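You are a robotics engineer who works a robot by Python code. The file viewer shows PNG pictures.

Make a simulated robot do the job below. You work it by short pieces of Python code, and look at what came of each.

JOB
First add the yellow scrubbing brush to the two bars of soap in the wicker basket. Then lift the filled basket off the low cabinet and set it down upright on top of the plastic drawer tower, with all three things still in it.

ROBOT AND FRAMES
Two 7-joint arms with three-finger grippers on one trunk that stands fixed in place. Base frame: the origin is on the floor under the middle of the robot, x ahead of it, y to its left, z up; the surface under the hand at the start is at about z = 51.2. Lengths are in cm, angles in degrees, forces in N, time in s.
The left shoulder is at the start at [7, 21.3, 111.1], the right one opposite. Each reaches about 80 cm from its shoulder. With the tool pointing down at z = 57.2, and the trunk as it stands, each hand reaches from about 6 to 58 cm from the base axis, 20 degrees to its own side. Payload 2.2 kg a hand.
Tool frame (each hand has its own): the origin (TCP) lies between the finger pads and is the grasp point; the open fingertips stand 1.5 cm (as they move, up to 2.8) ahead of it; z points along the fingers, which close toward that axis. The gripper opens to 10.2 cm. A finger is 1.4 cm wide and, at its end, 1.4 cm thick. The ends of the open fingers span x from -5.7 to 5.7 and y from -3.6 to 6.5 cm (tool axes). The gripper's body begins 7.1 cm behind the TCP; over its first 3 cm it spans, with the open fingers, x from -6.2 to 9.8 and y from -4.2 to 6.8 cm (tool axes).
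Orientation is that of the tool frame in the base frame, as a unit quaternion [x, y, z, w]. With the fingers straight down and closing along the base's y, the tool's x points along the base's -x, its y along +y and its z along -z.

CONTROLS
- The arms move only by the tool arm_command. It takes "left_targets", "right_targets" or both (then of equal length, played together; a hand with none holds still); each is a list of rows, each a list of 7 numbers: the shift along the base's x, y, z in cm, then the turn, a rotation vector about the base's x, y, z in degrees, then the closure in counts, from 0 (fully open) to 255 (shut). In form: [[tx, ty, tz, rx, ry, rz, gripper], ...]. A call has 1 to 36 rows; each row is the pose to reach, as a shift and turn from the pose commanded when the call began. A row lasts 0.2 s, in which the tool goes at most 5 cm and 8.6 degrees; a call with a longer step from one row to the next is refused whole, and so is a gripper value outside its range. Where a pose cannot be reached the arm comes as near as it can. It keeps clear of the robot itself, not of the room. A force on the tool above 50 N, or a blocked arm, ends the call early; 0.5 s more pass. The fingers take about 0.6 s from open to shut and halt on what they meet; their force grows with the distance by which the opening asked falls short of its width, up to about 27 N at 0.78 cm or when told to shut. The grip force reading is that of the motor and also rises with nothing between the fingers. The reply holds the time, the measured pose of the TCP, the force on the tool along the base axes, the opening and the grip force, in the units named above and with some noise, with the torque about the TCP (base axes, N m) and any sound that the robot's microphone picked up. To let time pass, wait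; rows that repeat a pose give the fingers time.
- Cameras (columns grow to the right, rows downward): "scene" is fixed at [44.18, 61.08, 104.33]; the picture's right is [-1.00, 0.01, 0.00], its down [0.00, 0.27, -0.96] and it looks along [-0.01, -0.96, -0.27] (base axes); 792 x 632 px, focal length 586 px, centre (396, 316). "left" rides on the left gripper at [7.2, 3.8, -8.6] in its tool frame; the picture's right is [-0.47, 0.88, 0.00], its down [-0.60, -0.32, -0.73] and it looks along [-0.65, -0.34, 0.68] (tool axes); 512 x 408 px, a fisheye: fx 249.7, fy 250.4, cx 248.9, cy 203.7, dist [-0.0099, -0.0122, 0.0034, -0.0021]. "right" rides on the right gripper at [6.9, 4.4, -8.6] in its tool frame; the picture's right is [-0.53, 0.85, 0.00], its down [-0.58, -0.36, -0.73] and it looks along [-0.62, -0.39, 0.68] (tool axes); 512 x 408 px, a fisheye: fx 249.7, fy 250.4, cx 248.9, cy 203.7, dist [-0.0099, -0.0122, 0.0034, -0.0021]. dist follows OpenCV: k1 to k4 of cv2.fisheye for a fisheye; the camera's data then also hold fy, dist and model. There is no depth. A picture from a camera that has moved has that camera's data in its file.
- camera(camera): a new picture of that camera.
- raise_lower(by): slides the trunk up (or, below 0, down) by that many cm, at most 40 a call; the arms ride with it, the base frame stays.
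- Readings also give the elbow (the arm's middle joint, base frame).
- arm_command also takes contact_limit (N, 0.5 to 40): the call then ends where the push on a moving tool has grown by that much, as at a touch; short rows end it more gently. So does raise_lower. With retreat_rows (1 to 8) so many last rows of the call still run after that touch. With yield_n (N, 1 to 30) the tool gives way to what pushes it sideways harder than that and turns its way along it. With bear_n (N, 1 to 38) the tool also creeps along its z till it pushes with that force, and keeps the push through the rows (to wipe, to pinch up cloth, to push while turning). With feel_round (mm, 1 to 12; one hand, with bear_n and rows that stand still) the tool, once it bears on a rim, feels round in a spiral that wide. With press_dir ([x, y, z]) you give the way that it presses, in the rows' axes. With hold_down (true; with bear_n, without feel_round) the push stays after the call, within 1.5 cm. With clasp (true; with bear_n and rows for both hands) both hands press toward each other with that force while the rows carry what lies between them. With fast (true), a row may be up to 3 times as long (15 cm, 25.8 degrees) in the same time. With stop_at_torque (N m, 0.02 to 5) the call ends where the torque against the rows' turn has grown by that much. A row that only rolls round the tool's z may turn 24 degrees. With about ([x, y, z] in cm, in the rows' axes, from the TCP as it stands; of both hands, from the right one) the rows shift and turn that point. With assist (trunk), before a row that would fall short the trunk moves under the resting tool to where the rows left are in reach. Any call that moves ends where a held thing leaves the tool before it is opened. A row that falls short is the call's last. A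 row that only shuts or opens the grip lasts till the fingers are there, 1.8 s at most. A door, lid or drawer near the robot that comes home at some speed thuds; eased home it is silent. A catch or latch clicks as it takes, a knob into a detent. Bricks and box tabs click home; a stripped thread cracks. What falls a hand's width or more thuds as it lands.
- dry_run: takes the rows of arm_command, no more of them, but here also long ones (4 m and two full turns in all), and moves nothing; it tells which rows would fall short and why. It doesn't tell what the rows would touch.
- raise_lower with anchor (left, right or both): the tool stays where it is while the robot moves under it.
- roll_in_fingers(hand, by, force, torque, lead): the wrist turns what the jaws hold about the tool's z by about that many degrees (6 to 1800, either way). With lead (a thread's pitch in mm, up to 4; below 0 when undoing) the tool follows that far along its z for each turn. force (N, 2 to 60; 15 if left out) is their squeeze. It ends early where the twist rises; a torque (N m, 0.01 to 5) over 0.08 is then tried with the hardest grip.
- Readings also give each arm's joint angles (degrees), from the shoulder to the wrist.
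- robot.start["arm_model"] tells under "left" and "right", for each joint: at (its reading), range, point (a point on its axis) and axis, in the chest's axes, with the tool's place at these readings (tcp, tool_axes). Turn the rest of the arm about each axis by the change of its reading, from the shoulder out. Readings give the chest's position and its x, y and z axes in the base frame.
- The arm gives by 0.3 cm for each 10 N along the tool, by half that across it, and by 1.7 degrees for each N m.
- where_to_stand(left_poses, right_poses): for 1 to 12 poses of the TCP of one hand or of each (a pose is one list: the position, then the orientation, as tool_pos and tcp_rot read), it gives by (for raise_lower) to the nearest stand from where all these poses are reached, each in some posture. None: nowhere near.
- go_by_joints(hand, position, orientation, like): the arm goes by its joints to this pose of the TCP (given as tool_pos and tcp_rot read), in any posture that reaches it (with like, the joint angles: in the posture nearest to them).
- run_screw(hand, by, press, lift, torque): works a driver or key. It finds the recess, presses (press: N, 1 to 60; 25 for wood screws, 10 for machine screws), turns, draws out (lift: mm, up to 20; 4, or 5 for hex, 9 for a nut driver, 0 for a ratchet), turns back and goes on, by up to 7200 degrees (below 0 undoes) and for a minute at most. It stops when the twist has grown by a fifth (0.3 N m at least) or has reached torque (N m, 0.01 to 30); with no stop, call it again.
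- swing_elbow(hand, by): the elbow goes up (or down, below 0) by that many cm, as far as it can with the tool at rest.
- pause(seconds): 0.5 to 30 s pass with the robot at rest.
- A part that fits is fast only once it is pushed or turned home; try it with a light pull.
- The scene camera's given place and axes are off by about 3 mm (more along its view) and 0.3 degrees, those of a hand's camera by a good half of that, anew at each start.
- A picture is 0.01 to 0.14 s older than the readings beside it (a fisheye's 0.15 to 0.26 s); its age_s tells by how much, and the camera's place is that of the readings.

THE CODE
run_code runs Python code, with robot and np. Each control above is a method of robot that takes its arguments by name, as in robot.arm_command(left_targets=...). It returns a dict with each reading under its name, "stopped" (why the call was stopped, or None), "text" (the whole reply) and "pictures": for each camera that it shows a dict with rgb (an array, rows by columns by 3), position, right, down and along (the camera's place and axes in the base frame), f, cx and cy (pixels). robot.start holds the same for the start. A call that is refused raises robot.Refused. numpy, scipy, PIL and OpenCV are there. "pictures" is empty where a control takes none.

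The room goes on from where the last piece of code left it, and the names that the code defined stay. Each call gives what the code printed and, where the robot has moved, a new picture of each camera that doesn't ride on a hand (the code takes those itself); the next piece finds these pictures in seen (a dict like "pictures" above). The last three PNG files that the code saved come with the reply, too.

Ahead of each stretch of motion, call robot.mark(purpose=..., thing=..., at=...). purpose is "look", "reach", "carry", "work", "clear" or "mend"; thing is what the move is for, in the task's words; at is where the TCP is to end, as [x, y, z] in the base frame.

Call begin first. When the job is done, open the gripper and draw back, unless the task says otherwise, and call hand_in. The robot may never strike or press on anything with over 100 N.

Request:
begin()

```text
The code runs in /workdir/runs/start0.
t: 0.0
left_tool_pos: [44.65, -7.86, 119.51]
left_tcp_rot: [-0.001, 1.0, 0.0, 0.0]
left_force: [0.0, 0.9, 0.5]
left_ft_torque: [0.0, 0.0, -0.03]
left_gripper_width: 10.01
left_grasp_force: 0.1
left_joint angles: [124.6, -11.2, -81.0, 42.2, 113.4, -115.2, 61.5]
left_elbow: [30.4, 12.94, 127.87]
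right_tool_pos: [37.27, -41.71, 111.62]
right_tcp_rot: [-0.001, 1.0, 0.001, 0.001]
right_force: [0.6, -0.6, 1.0]
right_ft_torque: [0.02, 0.03, 0.01]
right_gripper_width: 9.99
right_grasp_force: 0.0
right_joint angles: [-2.0, 120.8, 17.4, 97.8, 122.9, -98.8, 15.7]
right_elbow: [10.14, -46.83, 127.12]
trunk travel left (down, up): [-64.9, 29.1]
chest position: [0.09, 0.03, 111.09]
chest axes: [[1.0, 0.0, 0.0], [0.0, 1.0, 0.0], [0.0, 0.0, 1.0]]
at 0 s; pictures: scene
```

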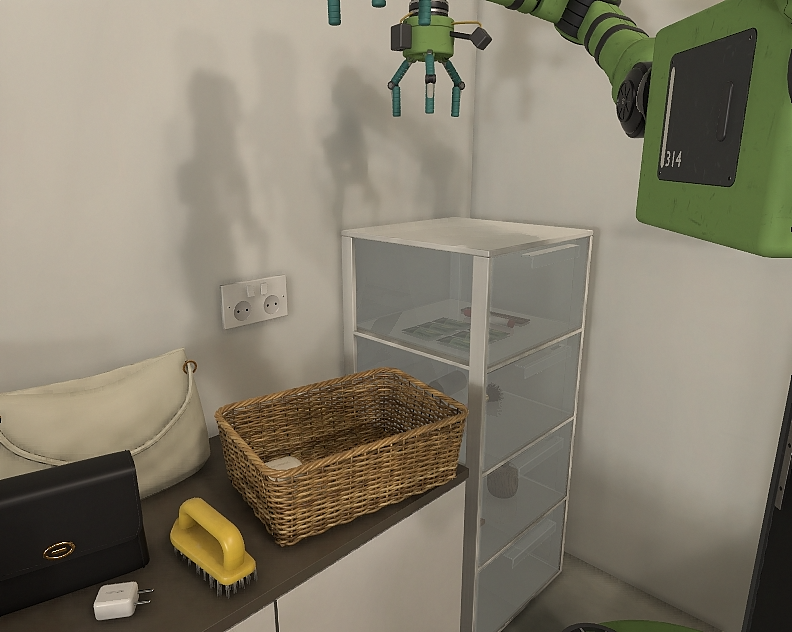

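```python
from PIL import Image
import json
print(robot.start.keys())
print(robot.start['arm_model'])
pics={}
def snap(c,name=None,scale=1):
    r=robot.camera(camera=c)
    p=r['pictures'][c]
    im=Image.fromarray(p['rgb'])
    if scale!=1: im=im.resize((int(im.width*scale),int(im.height*scale)),Image.LANCZOS)
    im.save((name or c)+'.png')
    pics[name or c]=p
    print(name or c,{k:v for k,v in p.items() if k!='rgb'})
    return p
snap('scene','s0',2);snap('left','l0',2);snap('right','r0',2)
```

```text
dict_keys(['stopped', 'text', 't', 'left_tool_pos', 'left_tcp_rot', 'left_force', 'left_ft_torque', 'left_gripper_width', 'left_grasp_force', 'left_joint angles', 'left_elbow', 'right_tool_pos', 'right_tcp_rot', 'right_force', 'right_ft_torque', 'right_gripper_width', 'right_grasp_force', 'right_joint angles', 'right_elbow', 'trunk travel left (down, up)', 'chest position', 'chest axes', 'pictures', 'arm_model'])
{'left': {'at': [124.57, -11.21, -81.01, 42.23, 113.42, -115.17, 61.54], 'range': [[-66.0, 170.0], [-23.0, 147.0], [-147.0, 147.0], [2.0, 144.0], [-164.0, 164.0], [-115.0, 115.0], [-172.0, 172.0]], 'point': [[7.0, 14.62, 0.0], [7.0, 21.33, 0.0], [14.31, 19.57, 5.04], [30.65, 12.68, 16.85], [36.59, 7.28, 21.67], [44.77, -7.77, 29.72], [44.77, -7.77, 24.22]], 'axis': [[0.0, -1.0, 0.0], [-0.5675, 0.0, 0.8234], [-0.8077, 0.1944, -0.5566], [0.5355, -0.1532, -0.8305], [-0.4322, 0.7952, -0.4254], [-0.8786, -0.4775, 0.0001], [0.0, 0.0001, 1.0]], 'slides': [False, False, False, False, False, False, False], 'tcp': [44.77, -7.77, 8.37], 'tool_axes': [[-1.0, -0.0011, 0.0], [-0.0011, 1.0, -0.0001], [0.0, -0.0001, -1.0]]}, 'right': {'at': [-1.99, 120.8, 17.41, 97.79, 122.94, -98.75, 15.72], 'range': [[-66.0, 170.0], [-23.0, 147.0], [-147.0, 147.0], [2.0, 144.0], [-164.0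, 164.0], [-115.0, 115.0], [-172.0, 172.0]], 'point': [[7.0, -14.62, 0.0], [7.0, -21.33, 0.0], [7.16, -29.1, 4.63], [10.3, -46.8, 16.08], [19.2, -46.79, 18.98], [37.21, -41.72, 21.86], [37.21, -41.71, 16.36]], 'axis': [[0.0, -1.0, 0.0], [-0.9994, 0.0, 0.0347], [0.0178, -0.8589, 0.5118], [-0.2705, 0.4886, 0.8295], [0.9513, 0.2682, 0.1523], [0.2713, -0.9625, -0.0001], [0.0, 0.0001, -1.0]], 'slides': [False, False, False, False, False, False, False], 'tcp': [37.21, -41.71, 0.51], 'tool_axes': [[-1.0, -0.0005, 0.0], [-0.0005, 1.0, 0.0001], [0.0, 0.0001, -1.0]]}}
s0 {'position': array([ 44.18,  61.08, 104.33]), 'right': array([-0.9999,  0.0135,  0.    ]), 'down': array([ 0.0036,  0.2661, -0.9639]), 'along': array([-0.013 , -0.9639, -0.2661]), 'f': 586.1, 'cx': 396.0, 'cy': 316.0, 'age_s': 0.038}
l0 {'position': array([ 37.54,  -3.94, 128.09]), 'right': array([4.648e-01, 8.854e-01, 6.000e-04]), 'down': array([ 0.6028, -0.317 ,  0.7322]), 'along': array([ 0.6485, -0.3399, -0.6811]), 'f': 249.7, 'cx': 248.9, 'cy': 203.7, 'fy': 250.4, 'dist': array([-0.0099, -0.0122,  0.0034, -0.0021]), 'model': 'fisheye', 'age_s': 0.184}
r0 {'position': array([ 30.36, -37.19, 120.18]), 'right': array([5.335e-01, 8.459e-01, 8.000e-04]), 'down': array([ 0.5763, -0.3642,  0.7317]), 'along': array([ 0.6191, -0.3899, -0.6817]), 'f': 249.7, 'cx': 248.9, 'cy': 203.7, 'fy': 250.4, 'dist': array([-0.0099, -0.0122,  0.0034, -0.0021]), 'model': 'fisheye', 'age_s': 0.217}
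at 0 s; pictures: s0.png, l0.png, r0.png
```

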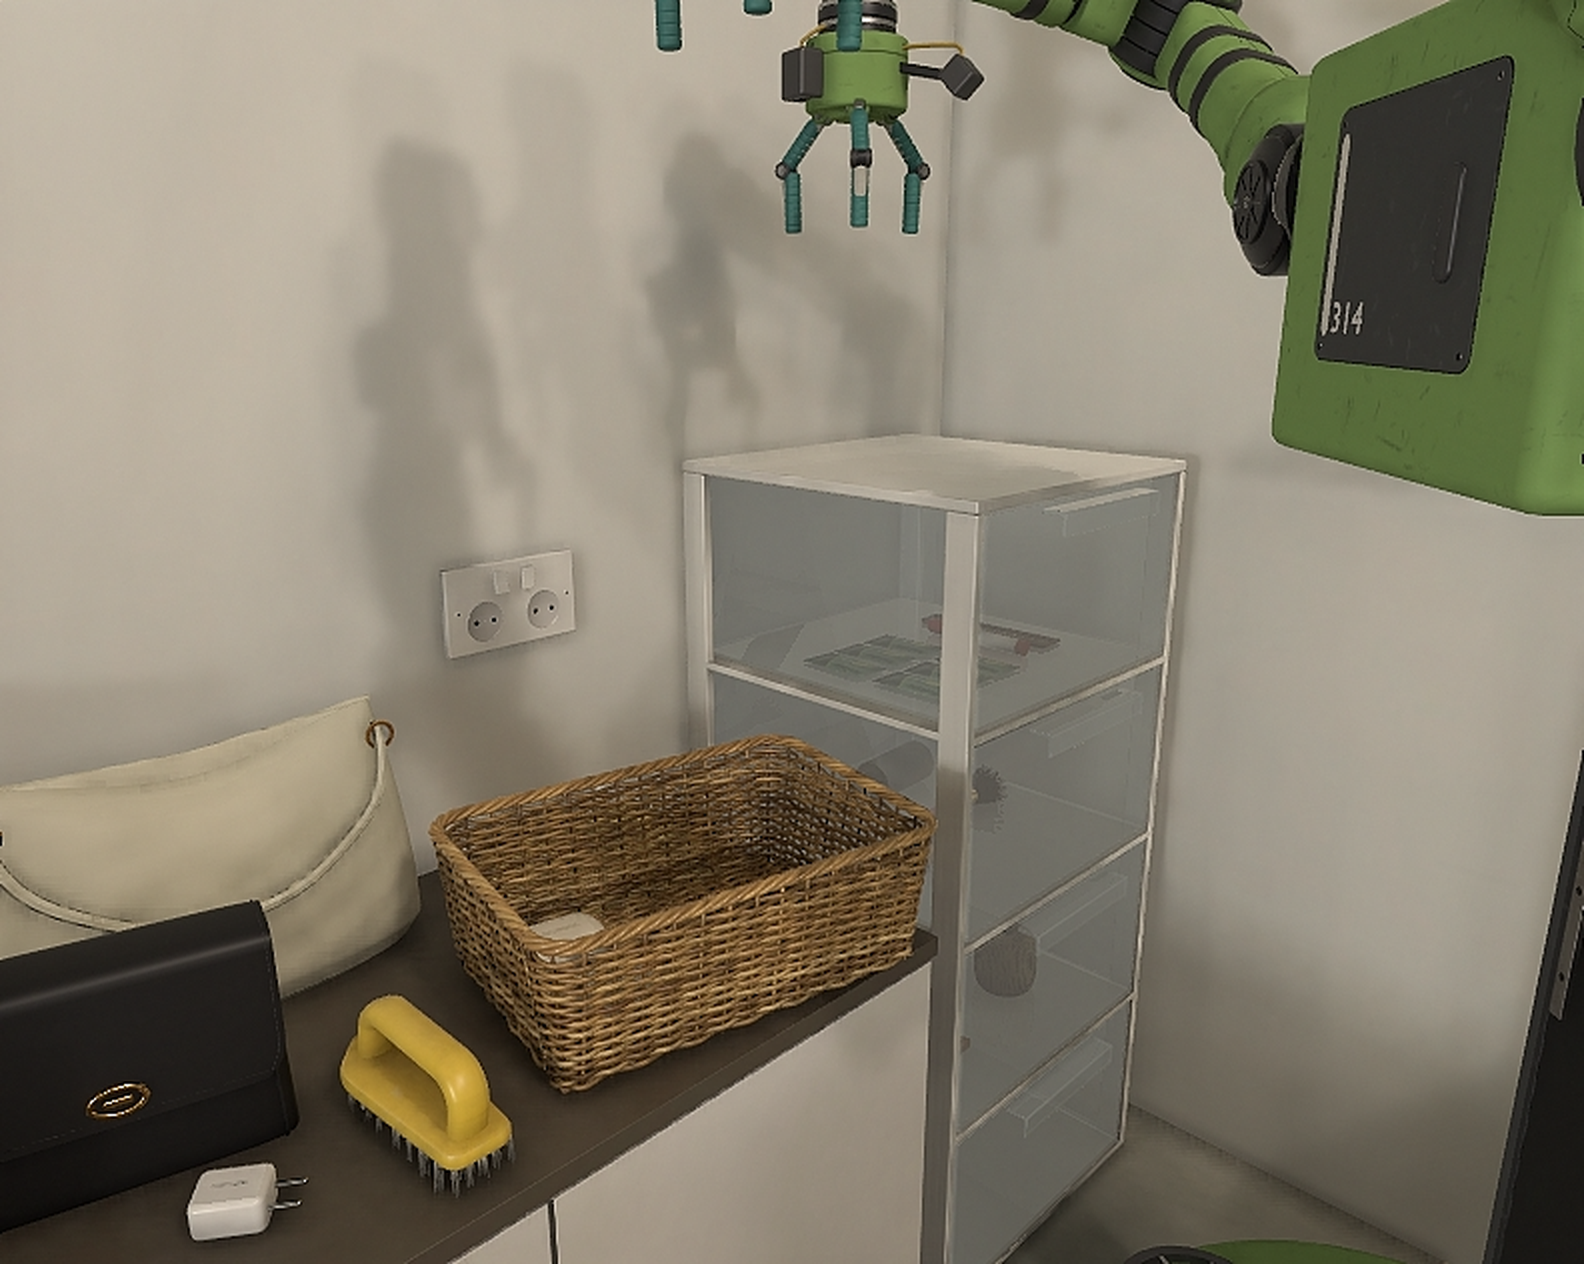

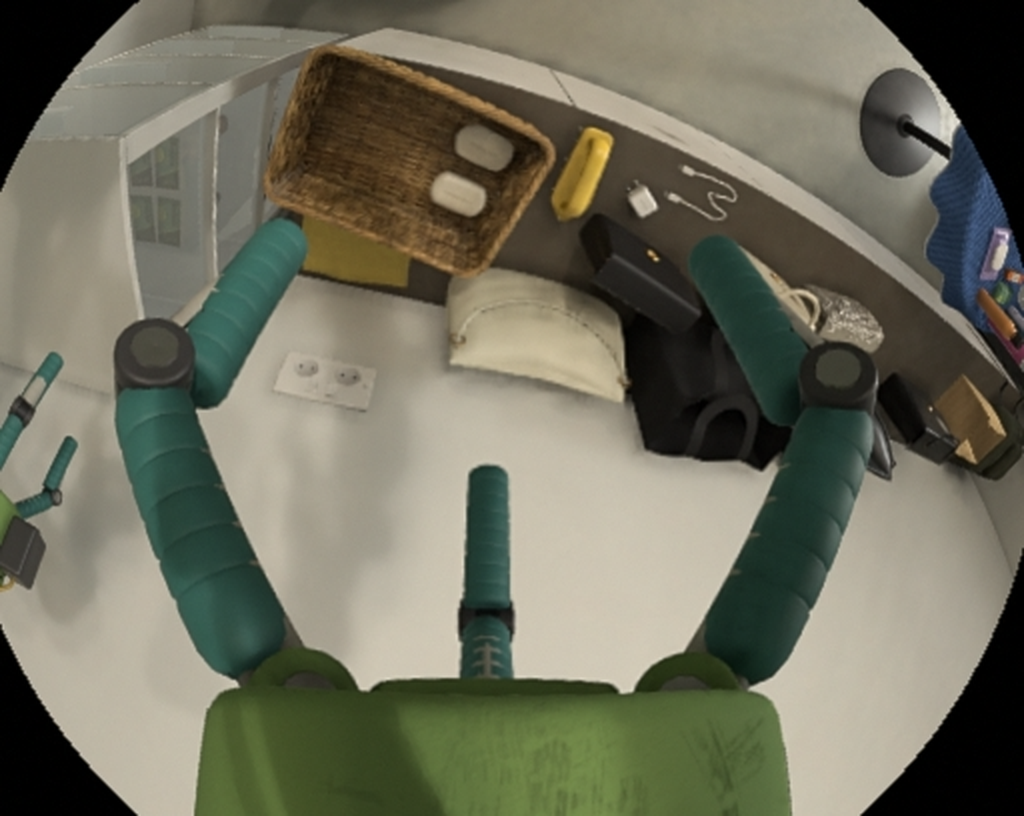

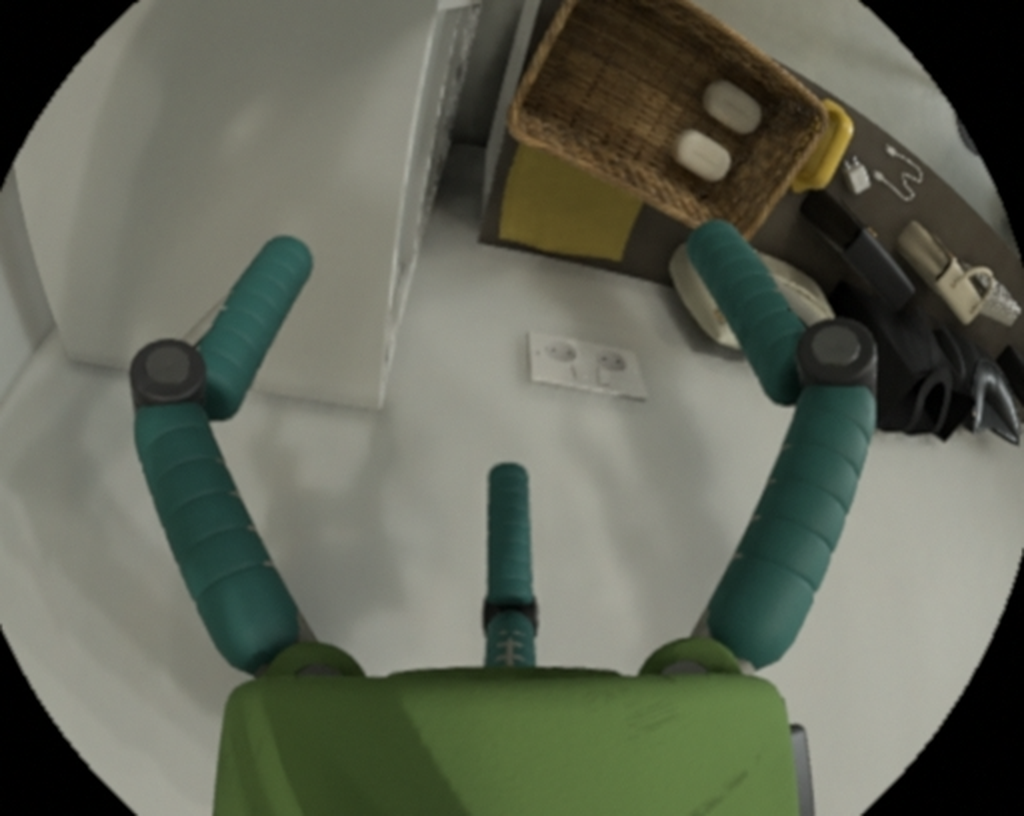

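```python
import cv2
from scipy.spatial.transform import Rotation as R
def ray(p,u,v):
    if p.get('model')=='fisheye':
        K=np.array([[p['f'],0,p['cx']],[0,p['fy'],p['cy']],[0,0,1]])
        x=(u-p['cx'])/p['f'];y=(v-p['cy'])/p['fy']
        td=np.hypot(x,y);th=td;k=p['dist']
        for i in range(30):
            f=th*(1+k[0]*th**2+k[1]*th**4+k[2]*th**6+k[3]*th**8)-td
            df=1+3*k[0]*th**2+5*k[1]*th**4+7*k[2]*th**6+9*k[3]*th**8
            th-=f/df
        d=np.array([np.sin(th)*x/max(td,1e-9),np.sin(th)*y/max(td,1e-9),np.cos(th)])
    else:
        d=np.array([(u-p['cx'])/p['f'],(v-p['cy'])/p['f'],1.])
    w=d[0]*np.array(p['right'])+d[1]*np.array(p['down'])+d[2]*np.array(p['along'])
    return np.array(p['position'],float),w/np.linalg.norm(w)
def proj(p,X):
    d=np.array(X,float)-p['position']
    c=np.array([d@p['right'],d@p['down'],d@p['along']])
    if p.get('model')=='fisheye':
        r=np.hypot(c[0],c[1]);th=np.arctan2(r,c[2]);k=p['dist']
        td=th*(1+k[0]*th**2+k[1]*th**4+k[2]*th**6+k[3]*th**8)
        return np.array([p['cx']+p['f']*td*c[0]/r,p['cy']+p['fy']*td*c[1]/r])
    return np.array([p['cx']+p['f']*c[0]/c[2],p['cy']+p['f']*c[1]/c[2]])
def onz(p,u,v,z):
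    o,d=ray(p,u,v);return o+d*(z-o[2])/d[2]
def tri(*obs):
    A=np.zeros((3,3));b=np.zeros(3);rs=[]
    for p,u,v in obs:
        o,d=ray(p,u,v);M=np.eye(3)-np.outer(d,d);A+=M;b+=M@o;rs.append((o,M))
    X=np.linalg.solve(A,b)
    return X.round(2),[round(float(np.linalg.norm(M@(X-o))),2) for o,M in rs]
from PIL import ImageDraw
def crop(p,box,s,name,marks=[],step=20,gamma=1.0,lines=[]):
    a=p['rgb']
    if gamma!=1: a=(255*(a/255.)**gamma).astype(np.uint8)
    im=Image.fromarray(a).crop(box);im=im.resize((int(im.width*s),int(im.height*s)),Image.BICUBIC)
    d=ImageDraw.Draw(im)
    T=lambda u,v:((u+.5-box[0])*s,(v+.5-box[1])*s)
    for u in range((box[0]//step+1)*step,box[2],step):
        x=T(u,0)[0];d.line([(x,0),(x,8)],fill=(255,0,0));d.text((x+2,8),str(u),fill=(255,0,0))
        for v in range((box[1]//step+1)*step,box[3],step):
            x,y=T(u,v);d.line([(x-2,y),(x+2,y)],fill=(0,255,255));d.line([(x,y-2),(x,y+2)],fill=(0,255,255))
    for v in range((box[1]//step+1)*step,box[3],step):
        y=T(0,v)[1];d.line([(0,y),(8,y)],fill=(255,0,0));d.text((10,y-4),str(v),fill=(255,0,0))
    for X in marks:
        x,y=T(*proj(p,X));d.ellipse([x-3,y-3,x+3,y+3],outline=(255,0,255))
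    for L in lines:
        pts=[]
        for a_,b_ in zip(L[:-1],L[1:]):
            for t in np.linspace(0,1,8): pts.append(T(*proj(p,np.array(a_)*(1-t)+np.array(b_)*t)))
        d.line(pts,fill=(0,255,0))
    im.save(name+'.png')
crop(pics['s0'],(150,340,490,620),4,'a')
crop(pics['l0'],(120,10,340,160),6,'b',gamma=.8)
crop(pics['r0'],(240,0,460,150),6,'c',gamma=.8)
```

```text
at 0 s; pictures: a.png, b.png, c.png
```

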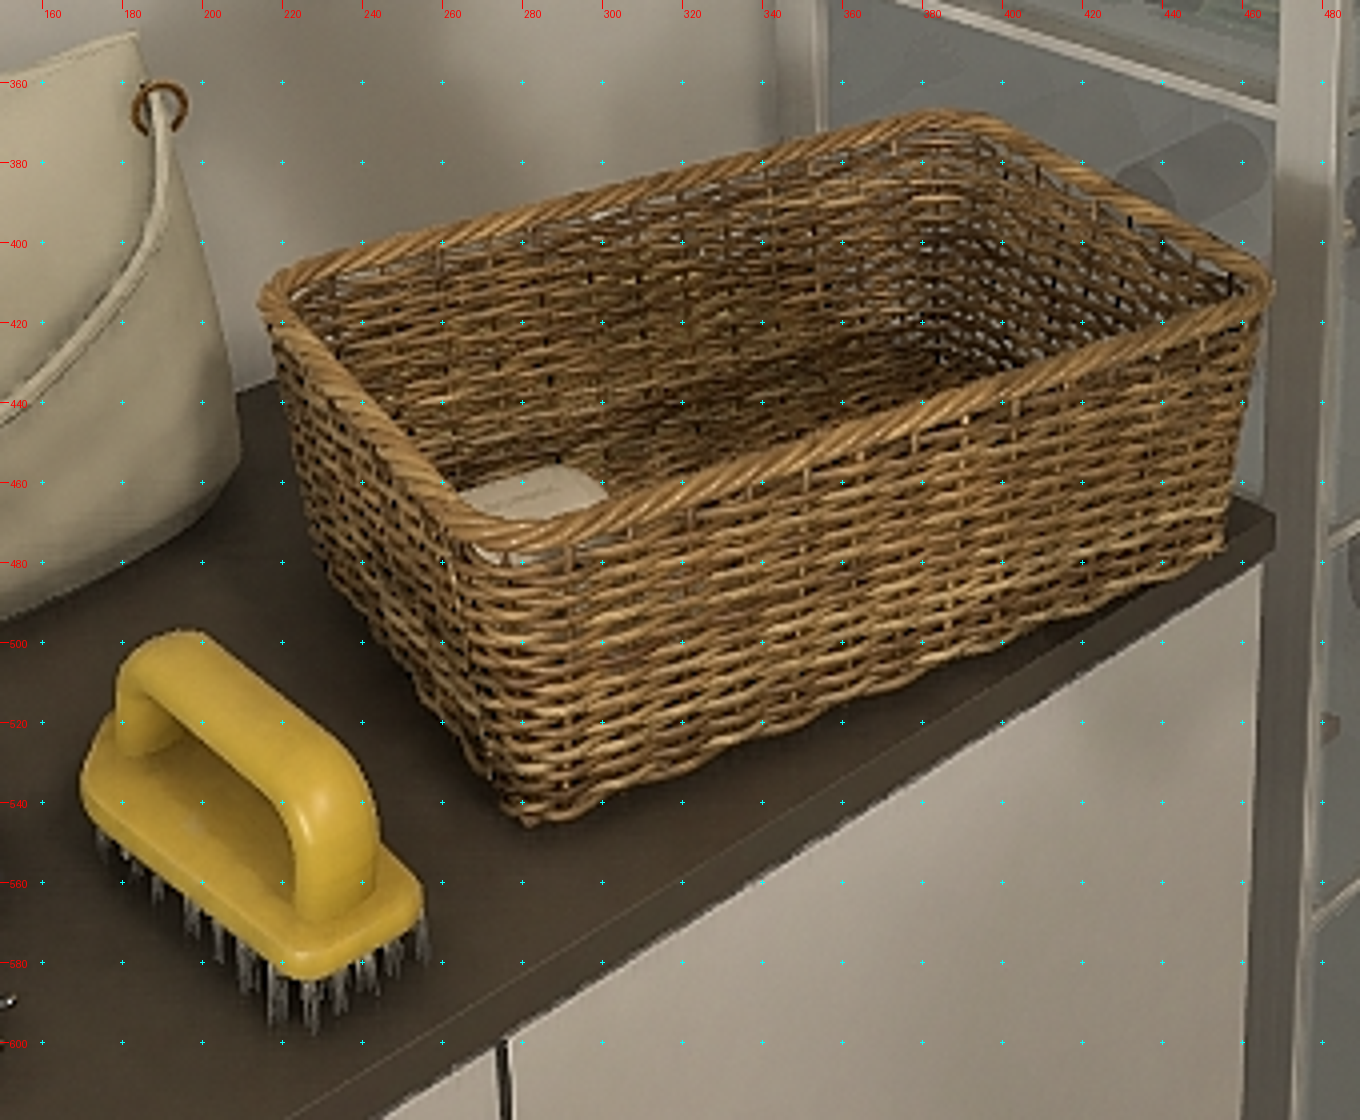

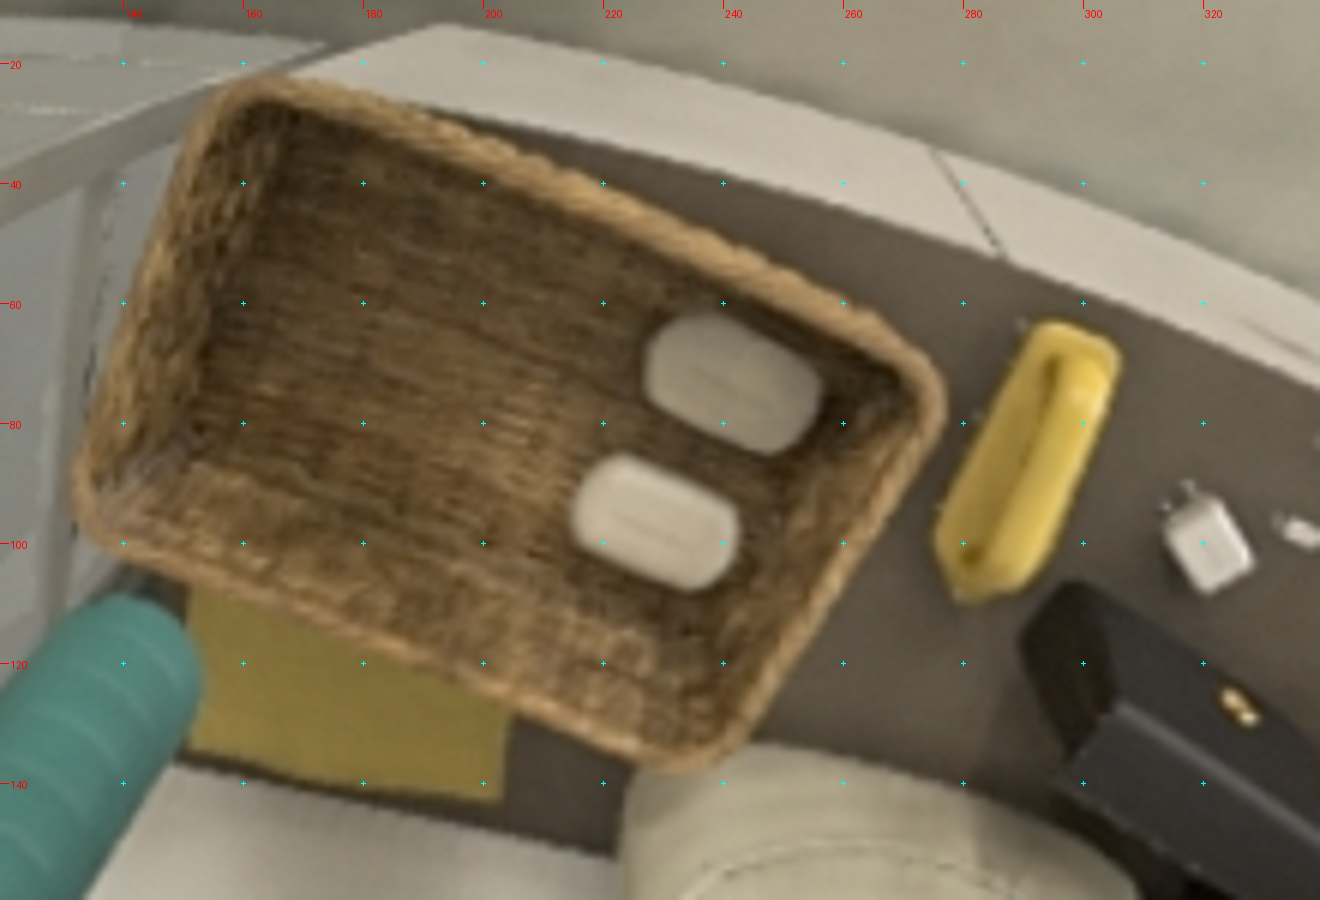

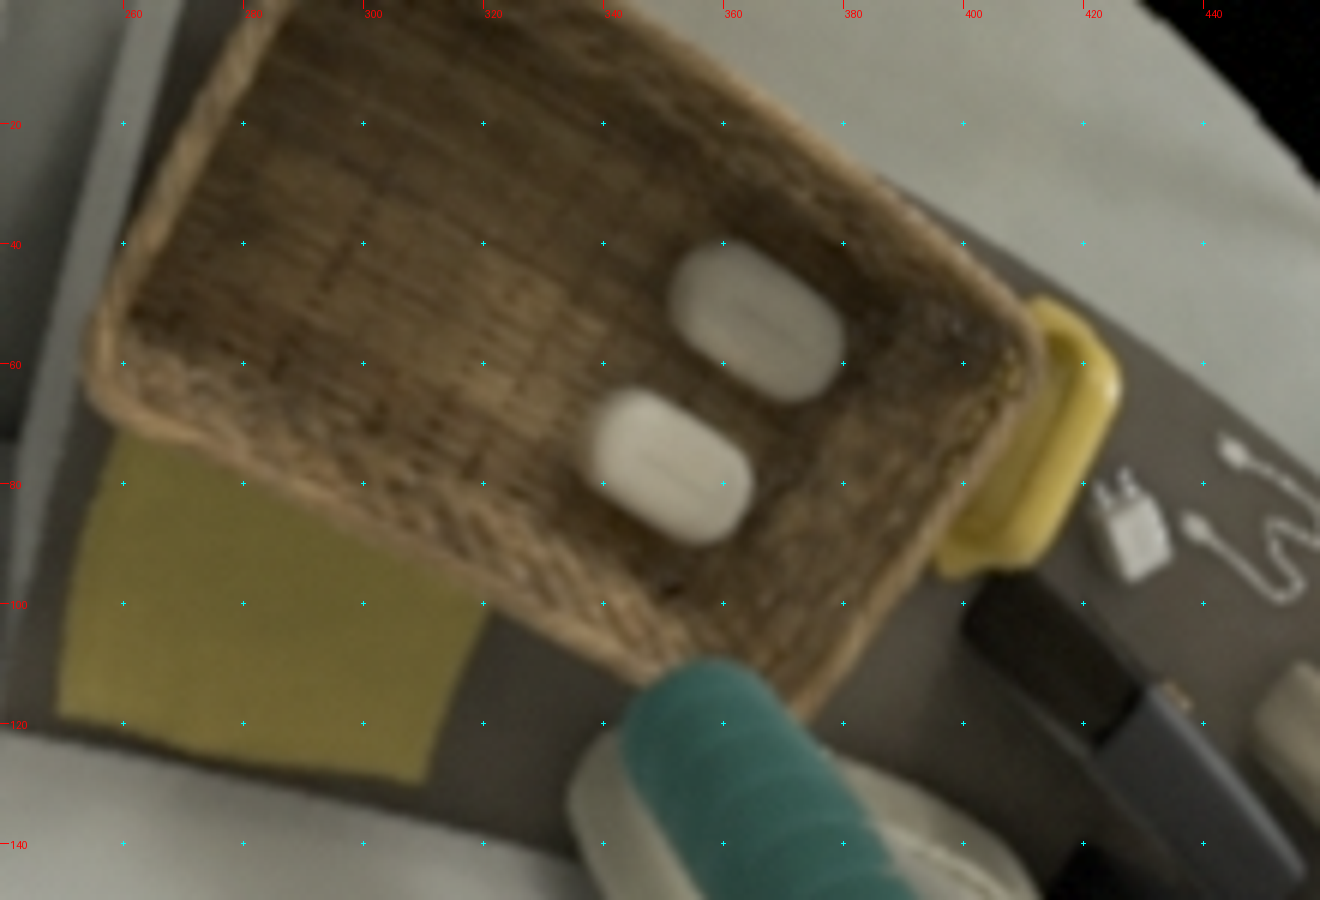

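```python
s0,l0,r0=pics['s0'],pics['l0'],pics['r0']
print('A',tri((s0,277,472),(l0,274,76),(r0,410,58)))
print('B',tri((s0,218,413),(l0,236,136)))
print('C',tri((s0,387,370),(l0,135,96),(r0,256,65)))
print('D',tri((s0,464,411),(l0,161,25)))
print('soap1',tri((l0,229,96.5),(r0,351.5,77.5),(s0,282,463)))
print('soap2',tri((l0,241.5,73),(r0,365.5,53)))
print('charger',tri((l0,321,100),(r0,428.5,89),(s0,116,592)))
print('brush handle front',tri((l0,300,75),(r0,422,62),(s0,230,535)))
print('brush handle back',tri((l0,288,103),(r0,410,90),(s0,193,502)))
for uv in [(228,598),(257,580),(174,555),(282,546),(455,476),(230,483),(468,468),(222,618)]:
    print(uv,onz(s0,*uv,51.2).round(1))
crop(s0,(330,200,610,300),5,'a')
crop(l0,(0,0,160,220),5,'b',gamma=.8)
crop(r0,(0,0,260,220),5,'c',gamma=.8)
```

```text
A (array([58.57, -7.67, 64.04]), [0.32, 0.08, 0.37])
B (array([ 71.04, -25.55,  64.23]), [0.48, 0.48])
C (array([ 44.01, -43.72,  64.56]), [0.5, 0.48, 0.15])
D (array([ 31.91, -24.91,  64.82]), [0.26, 0.26])
soap1 (array([ 61.11, -23.38,  56.38]), [0.39, 0.31, 0.33])
soap2 (array([ 56.66, -16.39,  54.14]), [0.04, 0.04])
charger (array([76.16,  2.23, 53.86]), [0.4, 0.24, 0.6])
brush handle front (array([63.27, -1.21, 59.13]), [0.29, 0.27, 0.47])
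brush handle back (array([70.03, -7.91, 59.48]), [0.33, 0.15, 0.33])
(228, 598) [64.2 -0.  51.2]
(257, 580) [61.3 -3.2 51.2]
(174, 555) [73.8 -8.3 51.2]
(282, 546) [ 59.3 -10.   51.2]
(455, 476) [ 32.9 -28.3  51.2]
(230, 483) [ 70.8 -26.6  51.2]
(468, 468) [ 30.3 -30.9  51.2]
(222, 618) [64.1  3.2 51.2]
at 0 s; pictures: a.png, b.png, c.png
```

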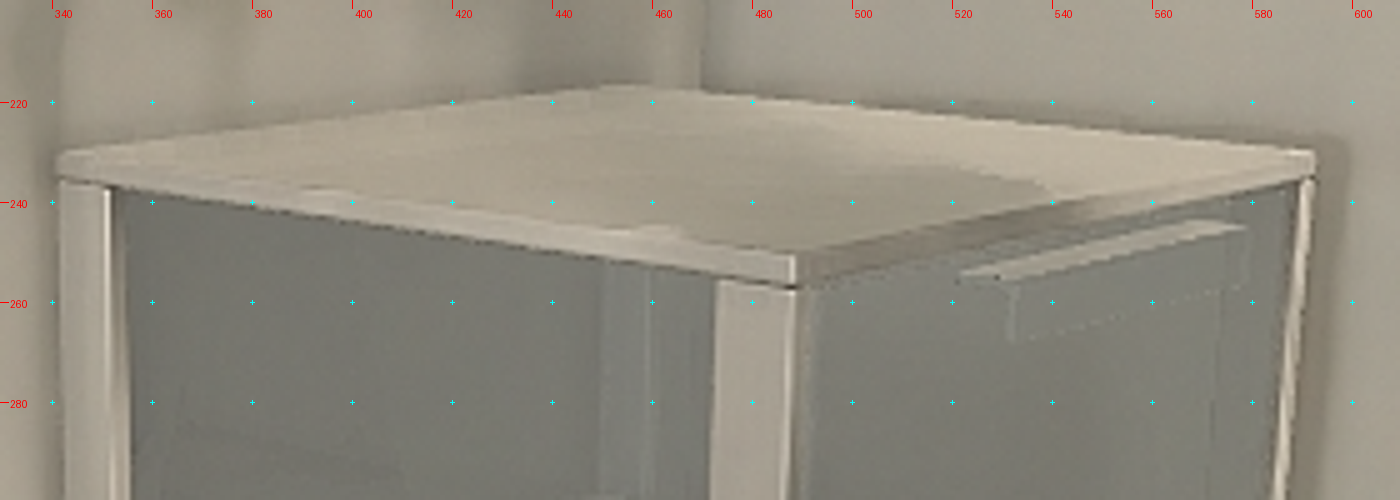

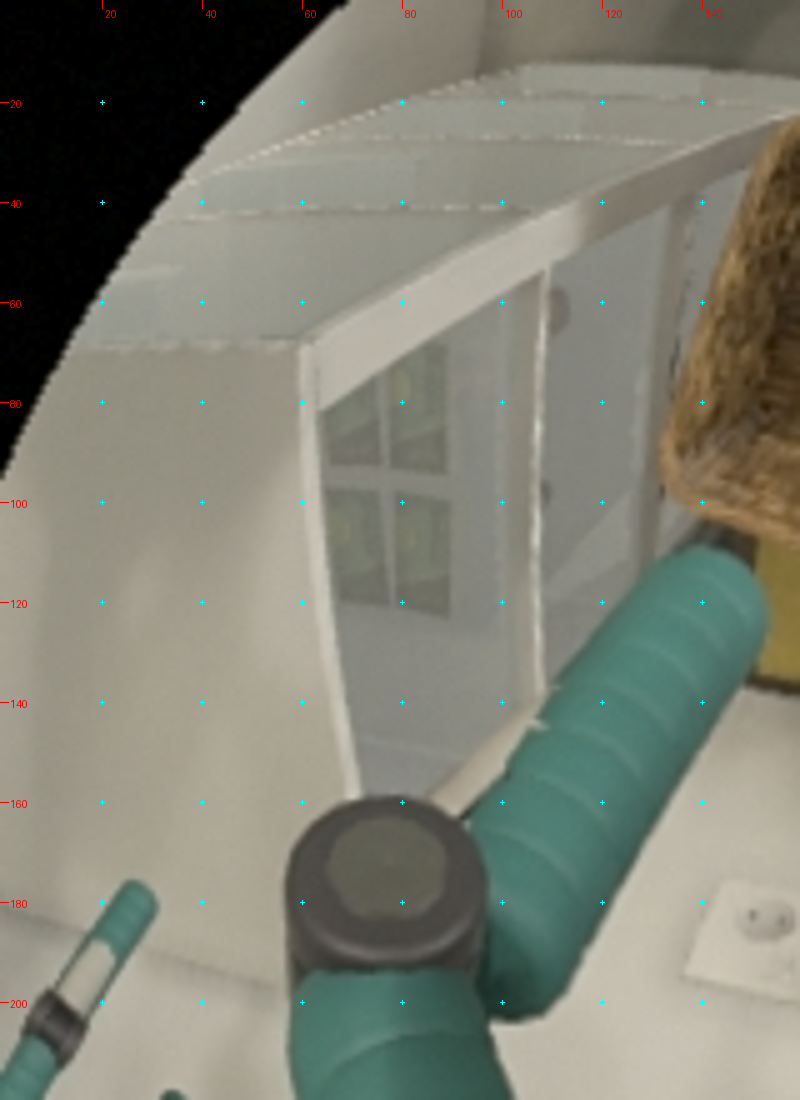

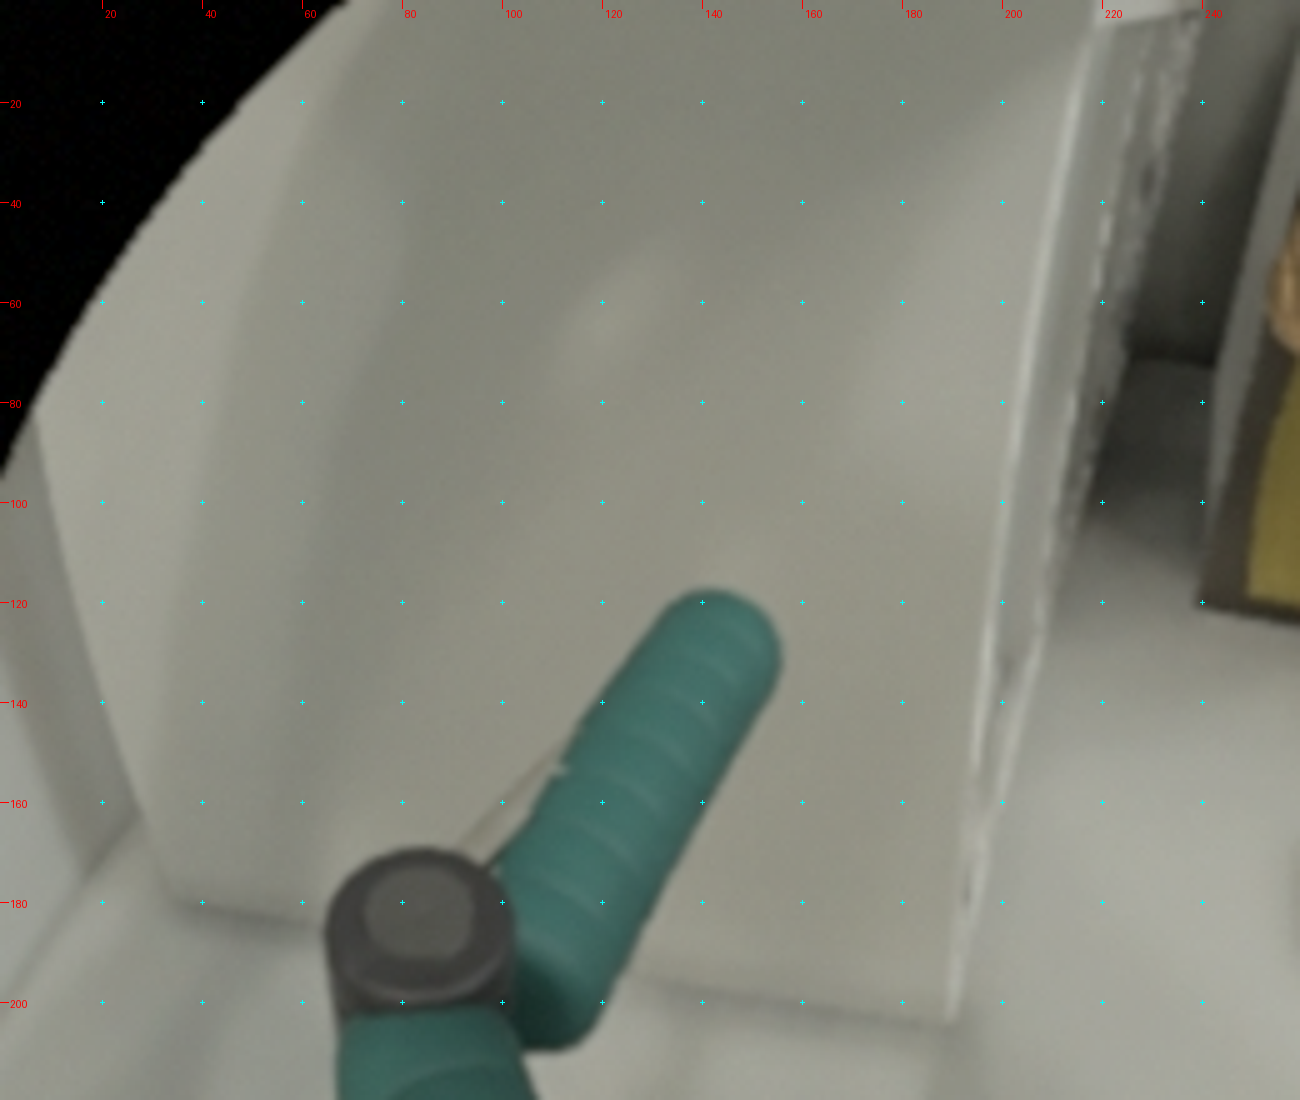

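```python
print('T front-left',tri((s0,488,250.5),(l0,60,69)))
print('T back-left',tri((s0,341.5,230.5),(r0,189,204)))
print('T back-right',tri((s0,455,216.5),(r0,35,180)))
for z in (88,89,90):
    print(z,[onz(s0,*uv,z).round(1) for uv in [(488,250.5),(341.5,230.5),(455,216.5),(592,230)]])
def projN(p,X):
    d=X-p['position']
    c=np.stack([d@p['right'],d@p['down'],d@p['along']],-1)
    if p.get('model')=='fisheye':
        r=np.hypot(c[...,0],c[...,1])+1e-9;th=np.arctan2(r,c[...,2]);k=p['dist']
        td=th*(1+k[0]*th**2+k[1]*th**4+k[2]*th**6+k[3]*th**8)
        td=np.where(th<1.3,td,10)
        return p['cx']+p['f']*td*c[...,0]/r,p['cy']+p['fy']*td*c[...,1]/r
    return p['cx']+p['f']*c[...,0]/c[...,2],p['cy']+p['f']*c[...,1]/c[...,2]
def topview(p,z,xr,yr,s,name,gamma=.8,step=5,lines=[],circ=[]):
    # up = +x, left = +y
    xs=np.arange(xr[1],xr[0],-1/s);ys=np.arange(yr[1],yr[0],-1/s)
    X,Y=np.meshgrid(xs,ys,indexing='ij')
    u,v=projN(p,np.stack([X,Y,np.full_like(X,z)],-1))
    a=cv2.remap(p['rgb'],u.astype(np.float32),v.astype(np.float32),cv2.INTER_CUBIC)
    a=(255*(a/255.)**gamma).astype(np.uint8)
    im=Image.fromarray(a);d=ImageDraw.Draw(im)
    T=lambda x,y:((yr[1]-y)*s,(xr[1]-x)*s)
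    for x in range(int(np.ceil(xr[0]/step)*step),int(xr[1])+1,step):
        d.text((2,T(x,0)[1]-5),str(x),fill=(255,0,0))
        for y in range(int(np.ceil(yr[0]/step)*step),int(yr[1])+1,step):
            a_,b_=T(x,y);d.line([(a_-3,b_),(a_+3,b_)],fill=(0,255,255));d.line([(a_,b_-3),(a_,b_+3)],fill=(0,255,255))
    for y in range(int(np.ceil(yr[0]/step)*step),int(yr[1])+1,step): d.text((T(0,y)[0]-5,2),str(y),fill=(255,0,0))
    for L in lines: d.line([T(q[0],q[1]) for q in L],fill=(0,255,0))
    for (x,y,r) in circ:
        a_,b_=T(x,y);d.ellipse([a_-r*s,b_-r*s,a_+r*s,b_+r*s],outline=(255,0,255))
    im.save(name+'.png')
topview(l0,64.3,(25,95),(-55,20),14,'a')
topview(l0,54.5,(25,95),(-55,20),14,'b')
topview(r0,64.3,(25,95),(-55,20),14,'c')
```

```text
T front-left (array([ 26.8 , -37.67,  88.61]), [0.41, 0.41])
T back-left (array([ 53.84, -65.42,  88.26]), [0.44, 0.44])
T back-right (array([ 26.8 , -91.47,  88.81]), [0.08, 0.08])
88 [array([ 26.6, -41.2,  88. ]), array([ 54.5, -69.6,  88. ]), array([ 26. , -99.5,  88. ]), array([ -1.4, -69.7,  88. ])]
89 [array([ 27.7, -34.9,  89. ]), array([ 53.9, -61.6,  89. ]), array([ 27.1, -89.7,  89. ]), array([  1.4, -61.7,  89. ])]
90 [array([ 28.8, -28.6,  90. ]), array([ 53.3, -53.6,  90. ]), array([ 28.2, -79.9,  90. ]), array([  4.2, -53.7,  90. ])]
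at 0 s; pictures: a.png, b.png, c.png
```

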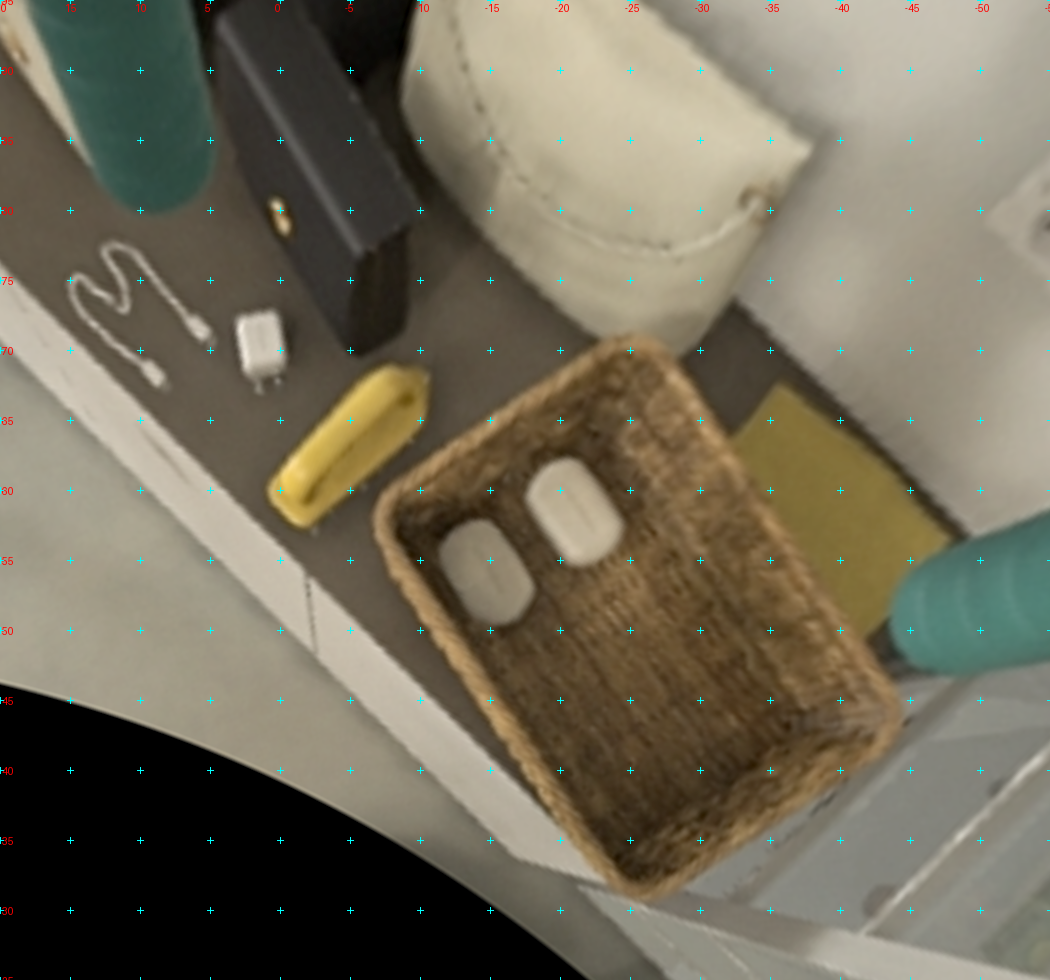

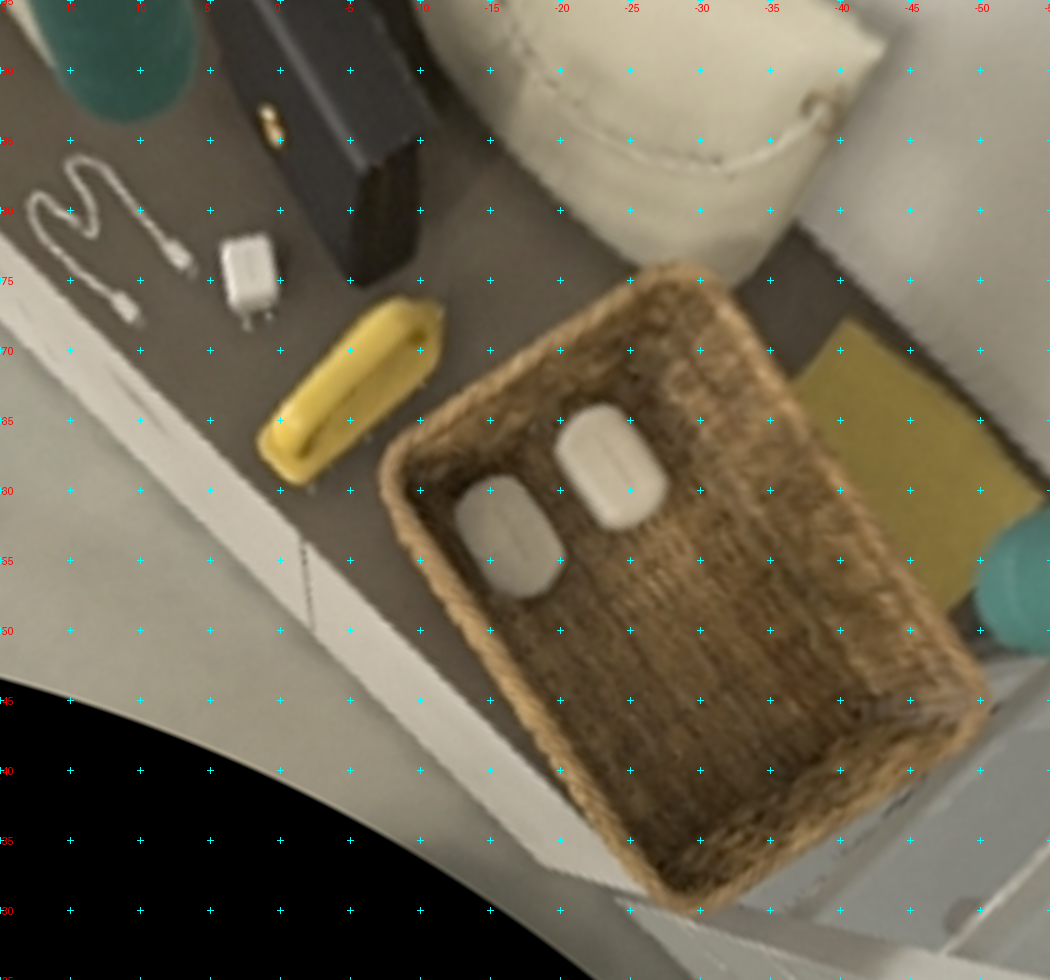

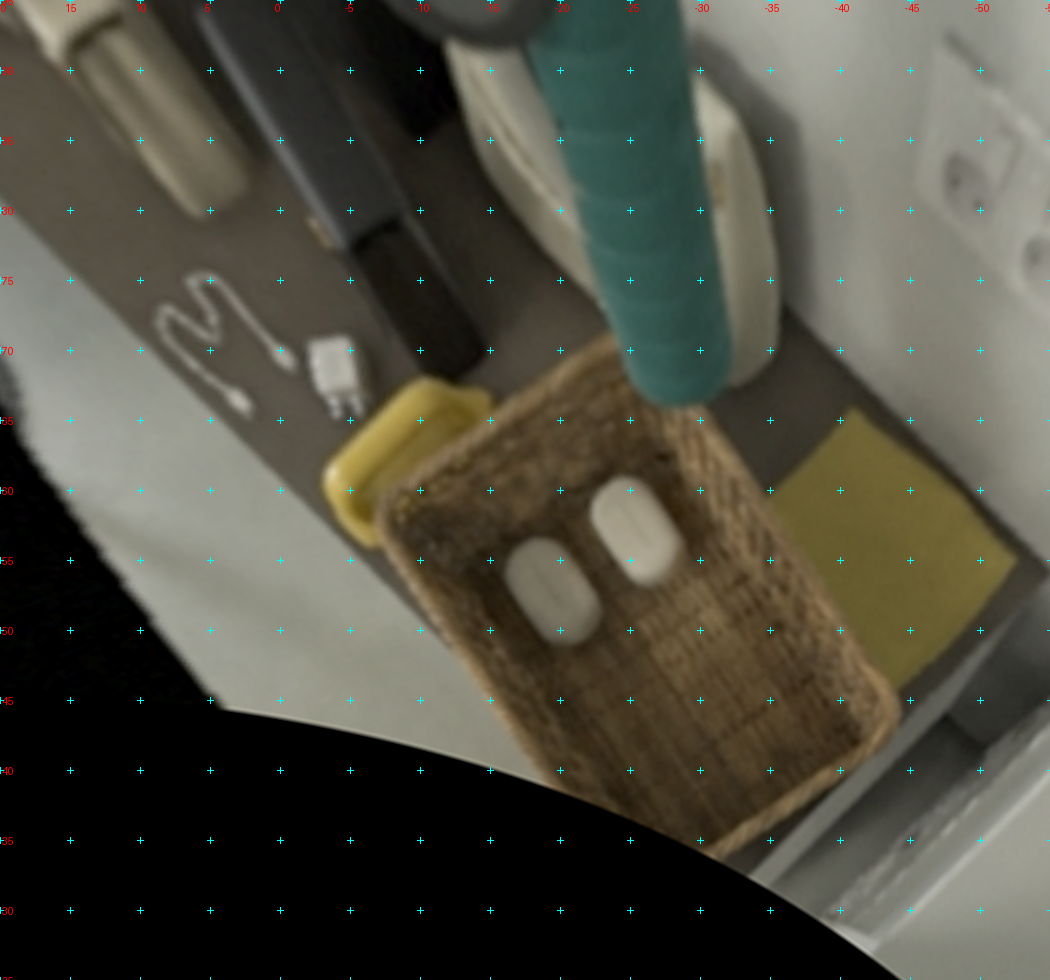

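```python
AM=robot.start['arm_model']
def fk(hand,q,chest):
    m=AM[hand];Rm=np.eye(3);t=np.zeros(3);pts=[]
    for i in range(7):
        p=np.array(m['point'][i]);a=np.array(m['axis'][i]);a=a/np.linalg.norm(a)
        pts.append(Rm@p+t)
        Ri=R.from_rotvec(a*np.radians(q[i]-m['at'][i])).as_matrix()
        t=t+Rm@(p-Ri@p);Rm=Rm@Ri
    tcp=Rm@np.array(m['tcp'])+t
    return np.array(pts)+chest,tcp+chest,Rm@np.array(m['tool_axes']).T
R0=R.from_quat([0,1,0,0])
def ori(yaw,tilt=0,tdir=0):
    # tool z leans toward the horizontal direction tdir
    a=np.radians(tdir);ax=np.array([np.sin(a),-np.cos(a),0])
    return R.from_rotvec(ax*np.radians(tilt))*R.from_euler('z',yaw,degrees=True)*R0
print(ori(15,16,15).as_matrix().round(2))
st=robot.start
P0=np.array(st['right_tool_pos']);Q0=R.from_quat(st['right_tcp_rot'])
def row(P,Q,g,Pc,Qc): return list(np.array(P)-Pc)+list((Q*Qc.inv()).as_rotvec(degrees=True))+[g]
for tilt in (14,17,20):
    r=robot.dry_run(right_targets=[row([66.7,-4.6,80],ori(15,tilt,15),60,P0,Q0)],left_targets=[[-8,36,-12,0,0,0,0]])
    print(tilt,r)
    print(robot.where_to_stand(right_poses=[[66.7,-4.6,59.3]+list(ori(15,tilt,15).as_quat())])['text'])
crop(s0,(370,0,510,130),8,'a',marks=[r0['position'],P0,P0+[0,0,7.1]],step=10)
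crop(s0,(155,485,275,605),9,'b',step=10)
crop(s0,(470,0,792,280),4,'c',marks=[st['right_elbow'],[7,-21.3,111.1],[19.2,-46.8,130]])
```

```text
[[-0.93 -0.26  0.27]
 [-0.25  0.97  0.07]
 [-0.28  0.   -0.96]]
14 {'stopped': None, 'text': 'right hand would fall short: row 1 (row 1: joint 1, 2 at its end (1 is at the shoulder); short by 20.6 cm and 8.0 degrees; another posture of the arm reaches the last pose; with assist the robot looks for a place from which the rows are in reach)', 'right hand would fall short': 'row 1 (row 1: joint 1, 2 at its end (1 is at the shoulder); short by 20.6 cm and 8.0 degrees; another posture of the arm reaches the last pose; with assist the robot looks for a place from which the rows are in reach)', 'pictures': {}}
by: None
17 {'stopped': None, 'text': 'right hand would fall short: row 1 (row 1: joint 1, 2 at its end (1 is at the shoulder); short by 19.9 cm and 7.0 degrees; another posture of the arm reaches the last pose; with assist the robot looks for a place from which the rows are in reach)', 'right hand would fall short': 'row 1 (row 1: joint 1, 2 at its end (1 is at the shoulder); short by 19.9 cm and 7.0 degrees; another posture of the arm reaches the last pose; with assist the robot looks for a place from which the rows are in reach)', 'pictures': {}}
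by: None
20 {'stopped': None, 'text': 'right hand would fall short: row 1 (row 1: joint 1, 2 at its end (1 is at the shoulder); short by 19.2 cm and 8.0 degrees; another posture of the arm reaches the last pose; with assist the robot looks for a place from which the rows are in reach)', 'right hand would fall short': 'row 1 (row 1: joint 1, 2 at its end (1 is at the shoulder); short by 19.2 cm and 8.0 degrees; another posture of the arm reaches the last pose; with assist the robot looks for a place from which the rows are in reach)', 'pictures': {}}
by: -30.0
at 0 s; pictures: scene, a.png, b.png, c.png
```

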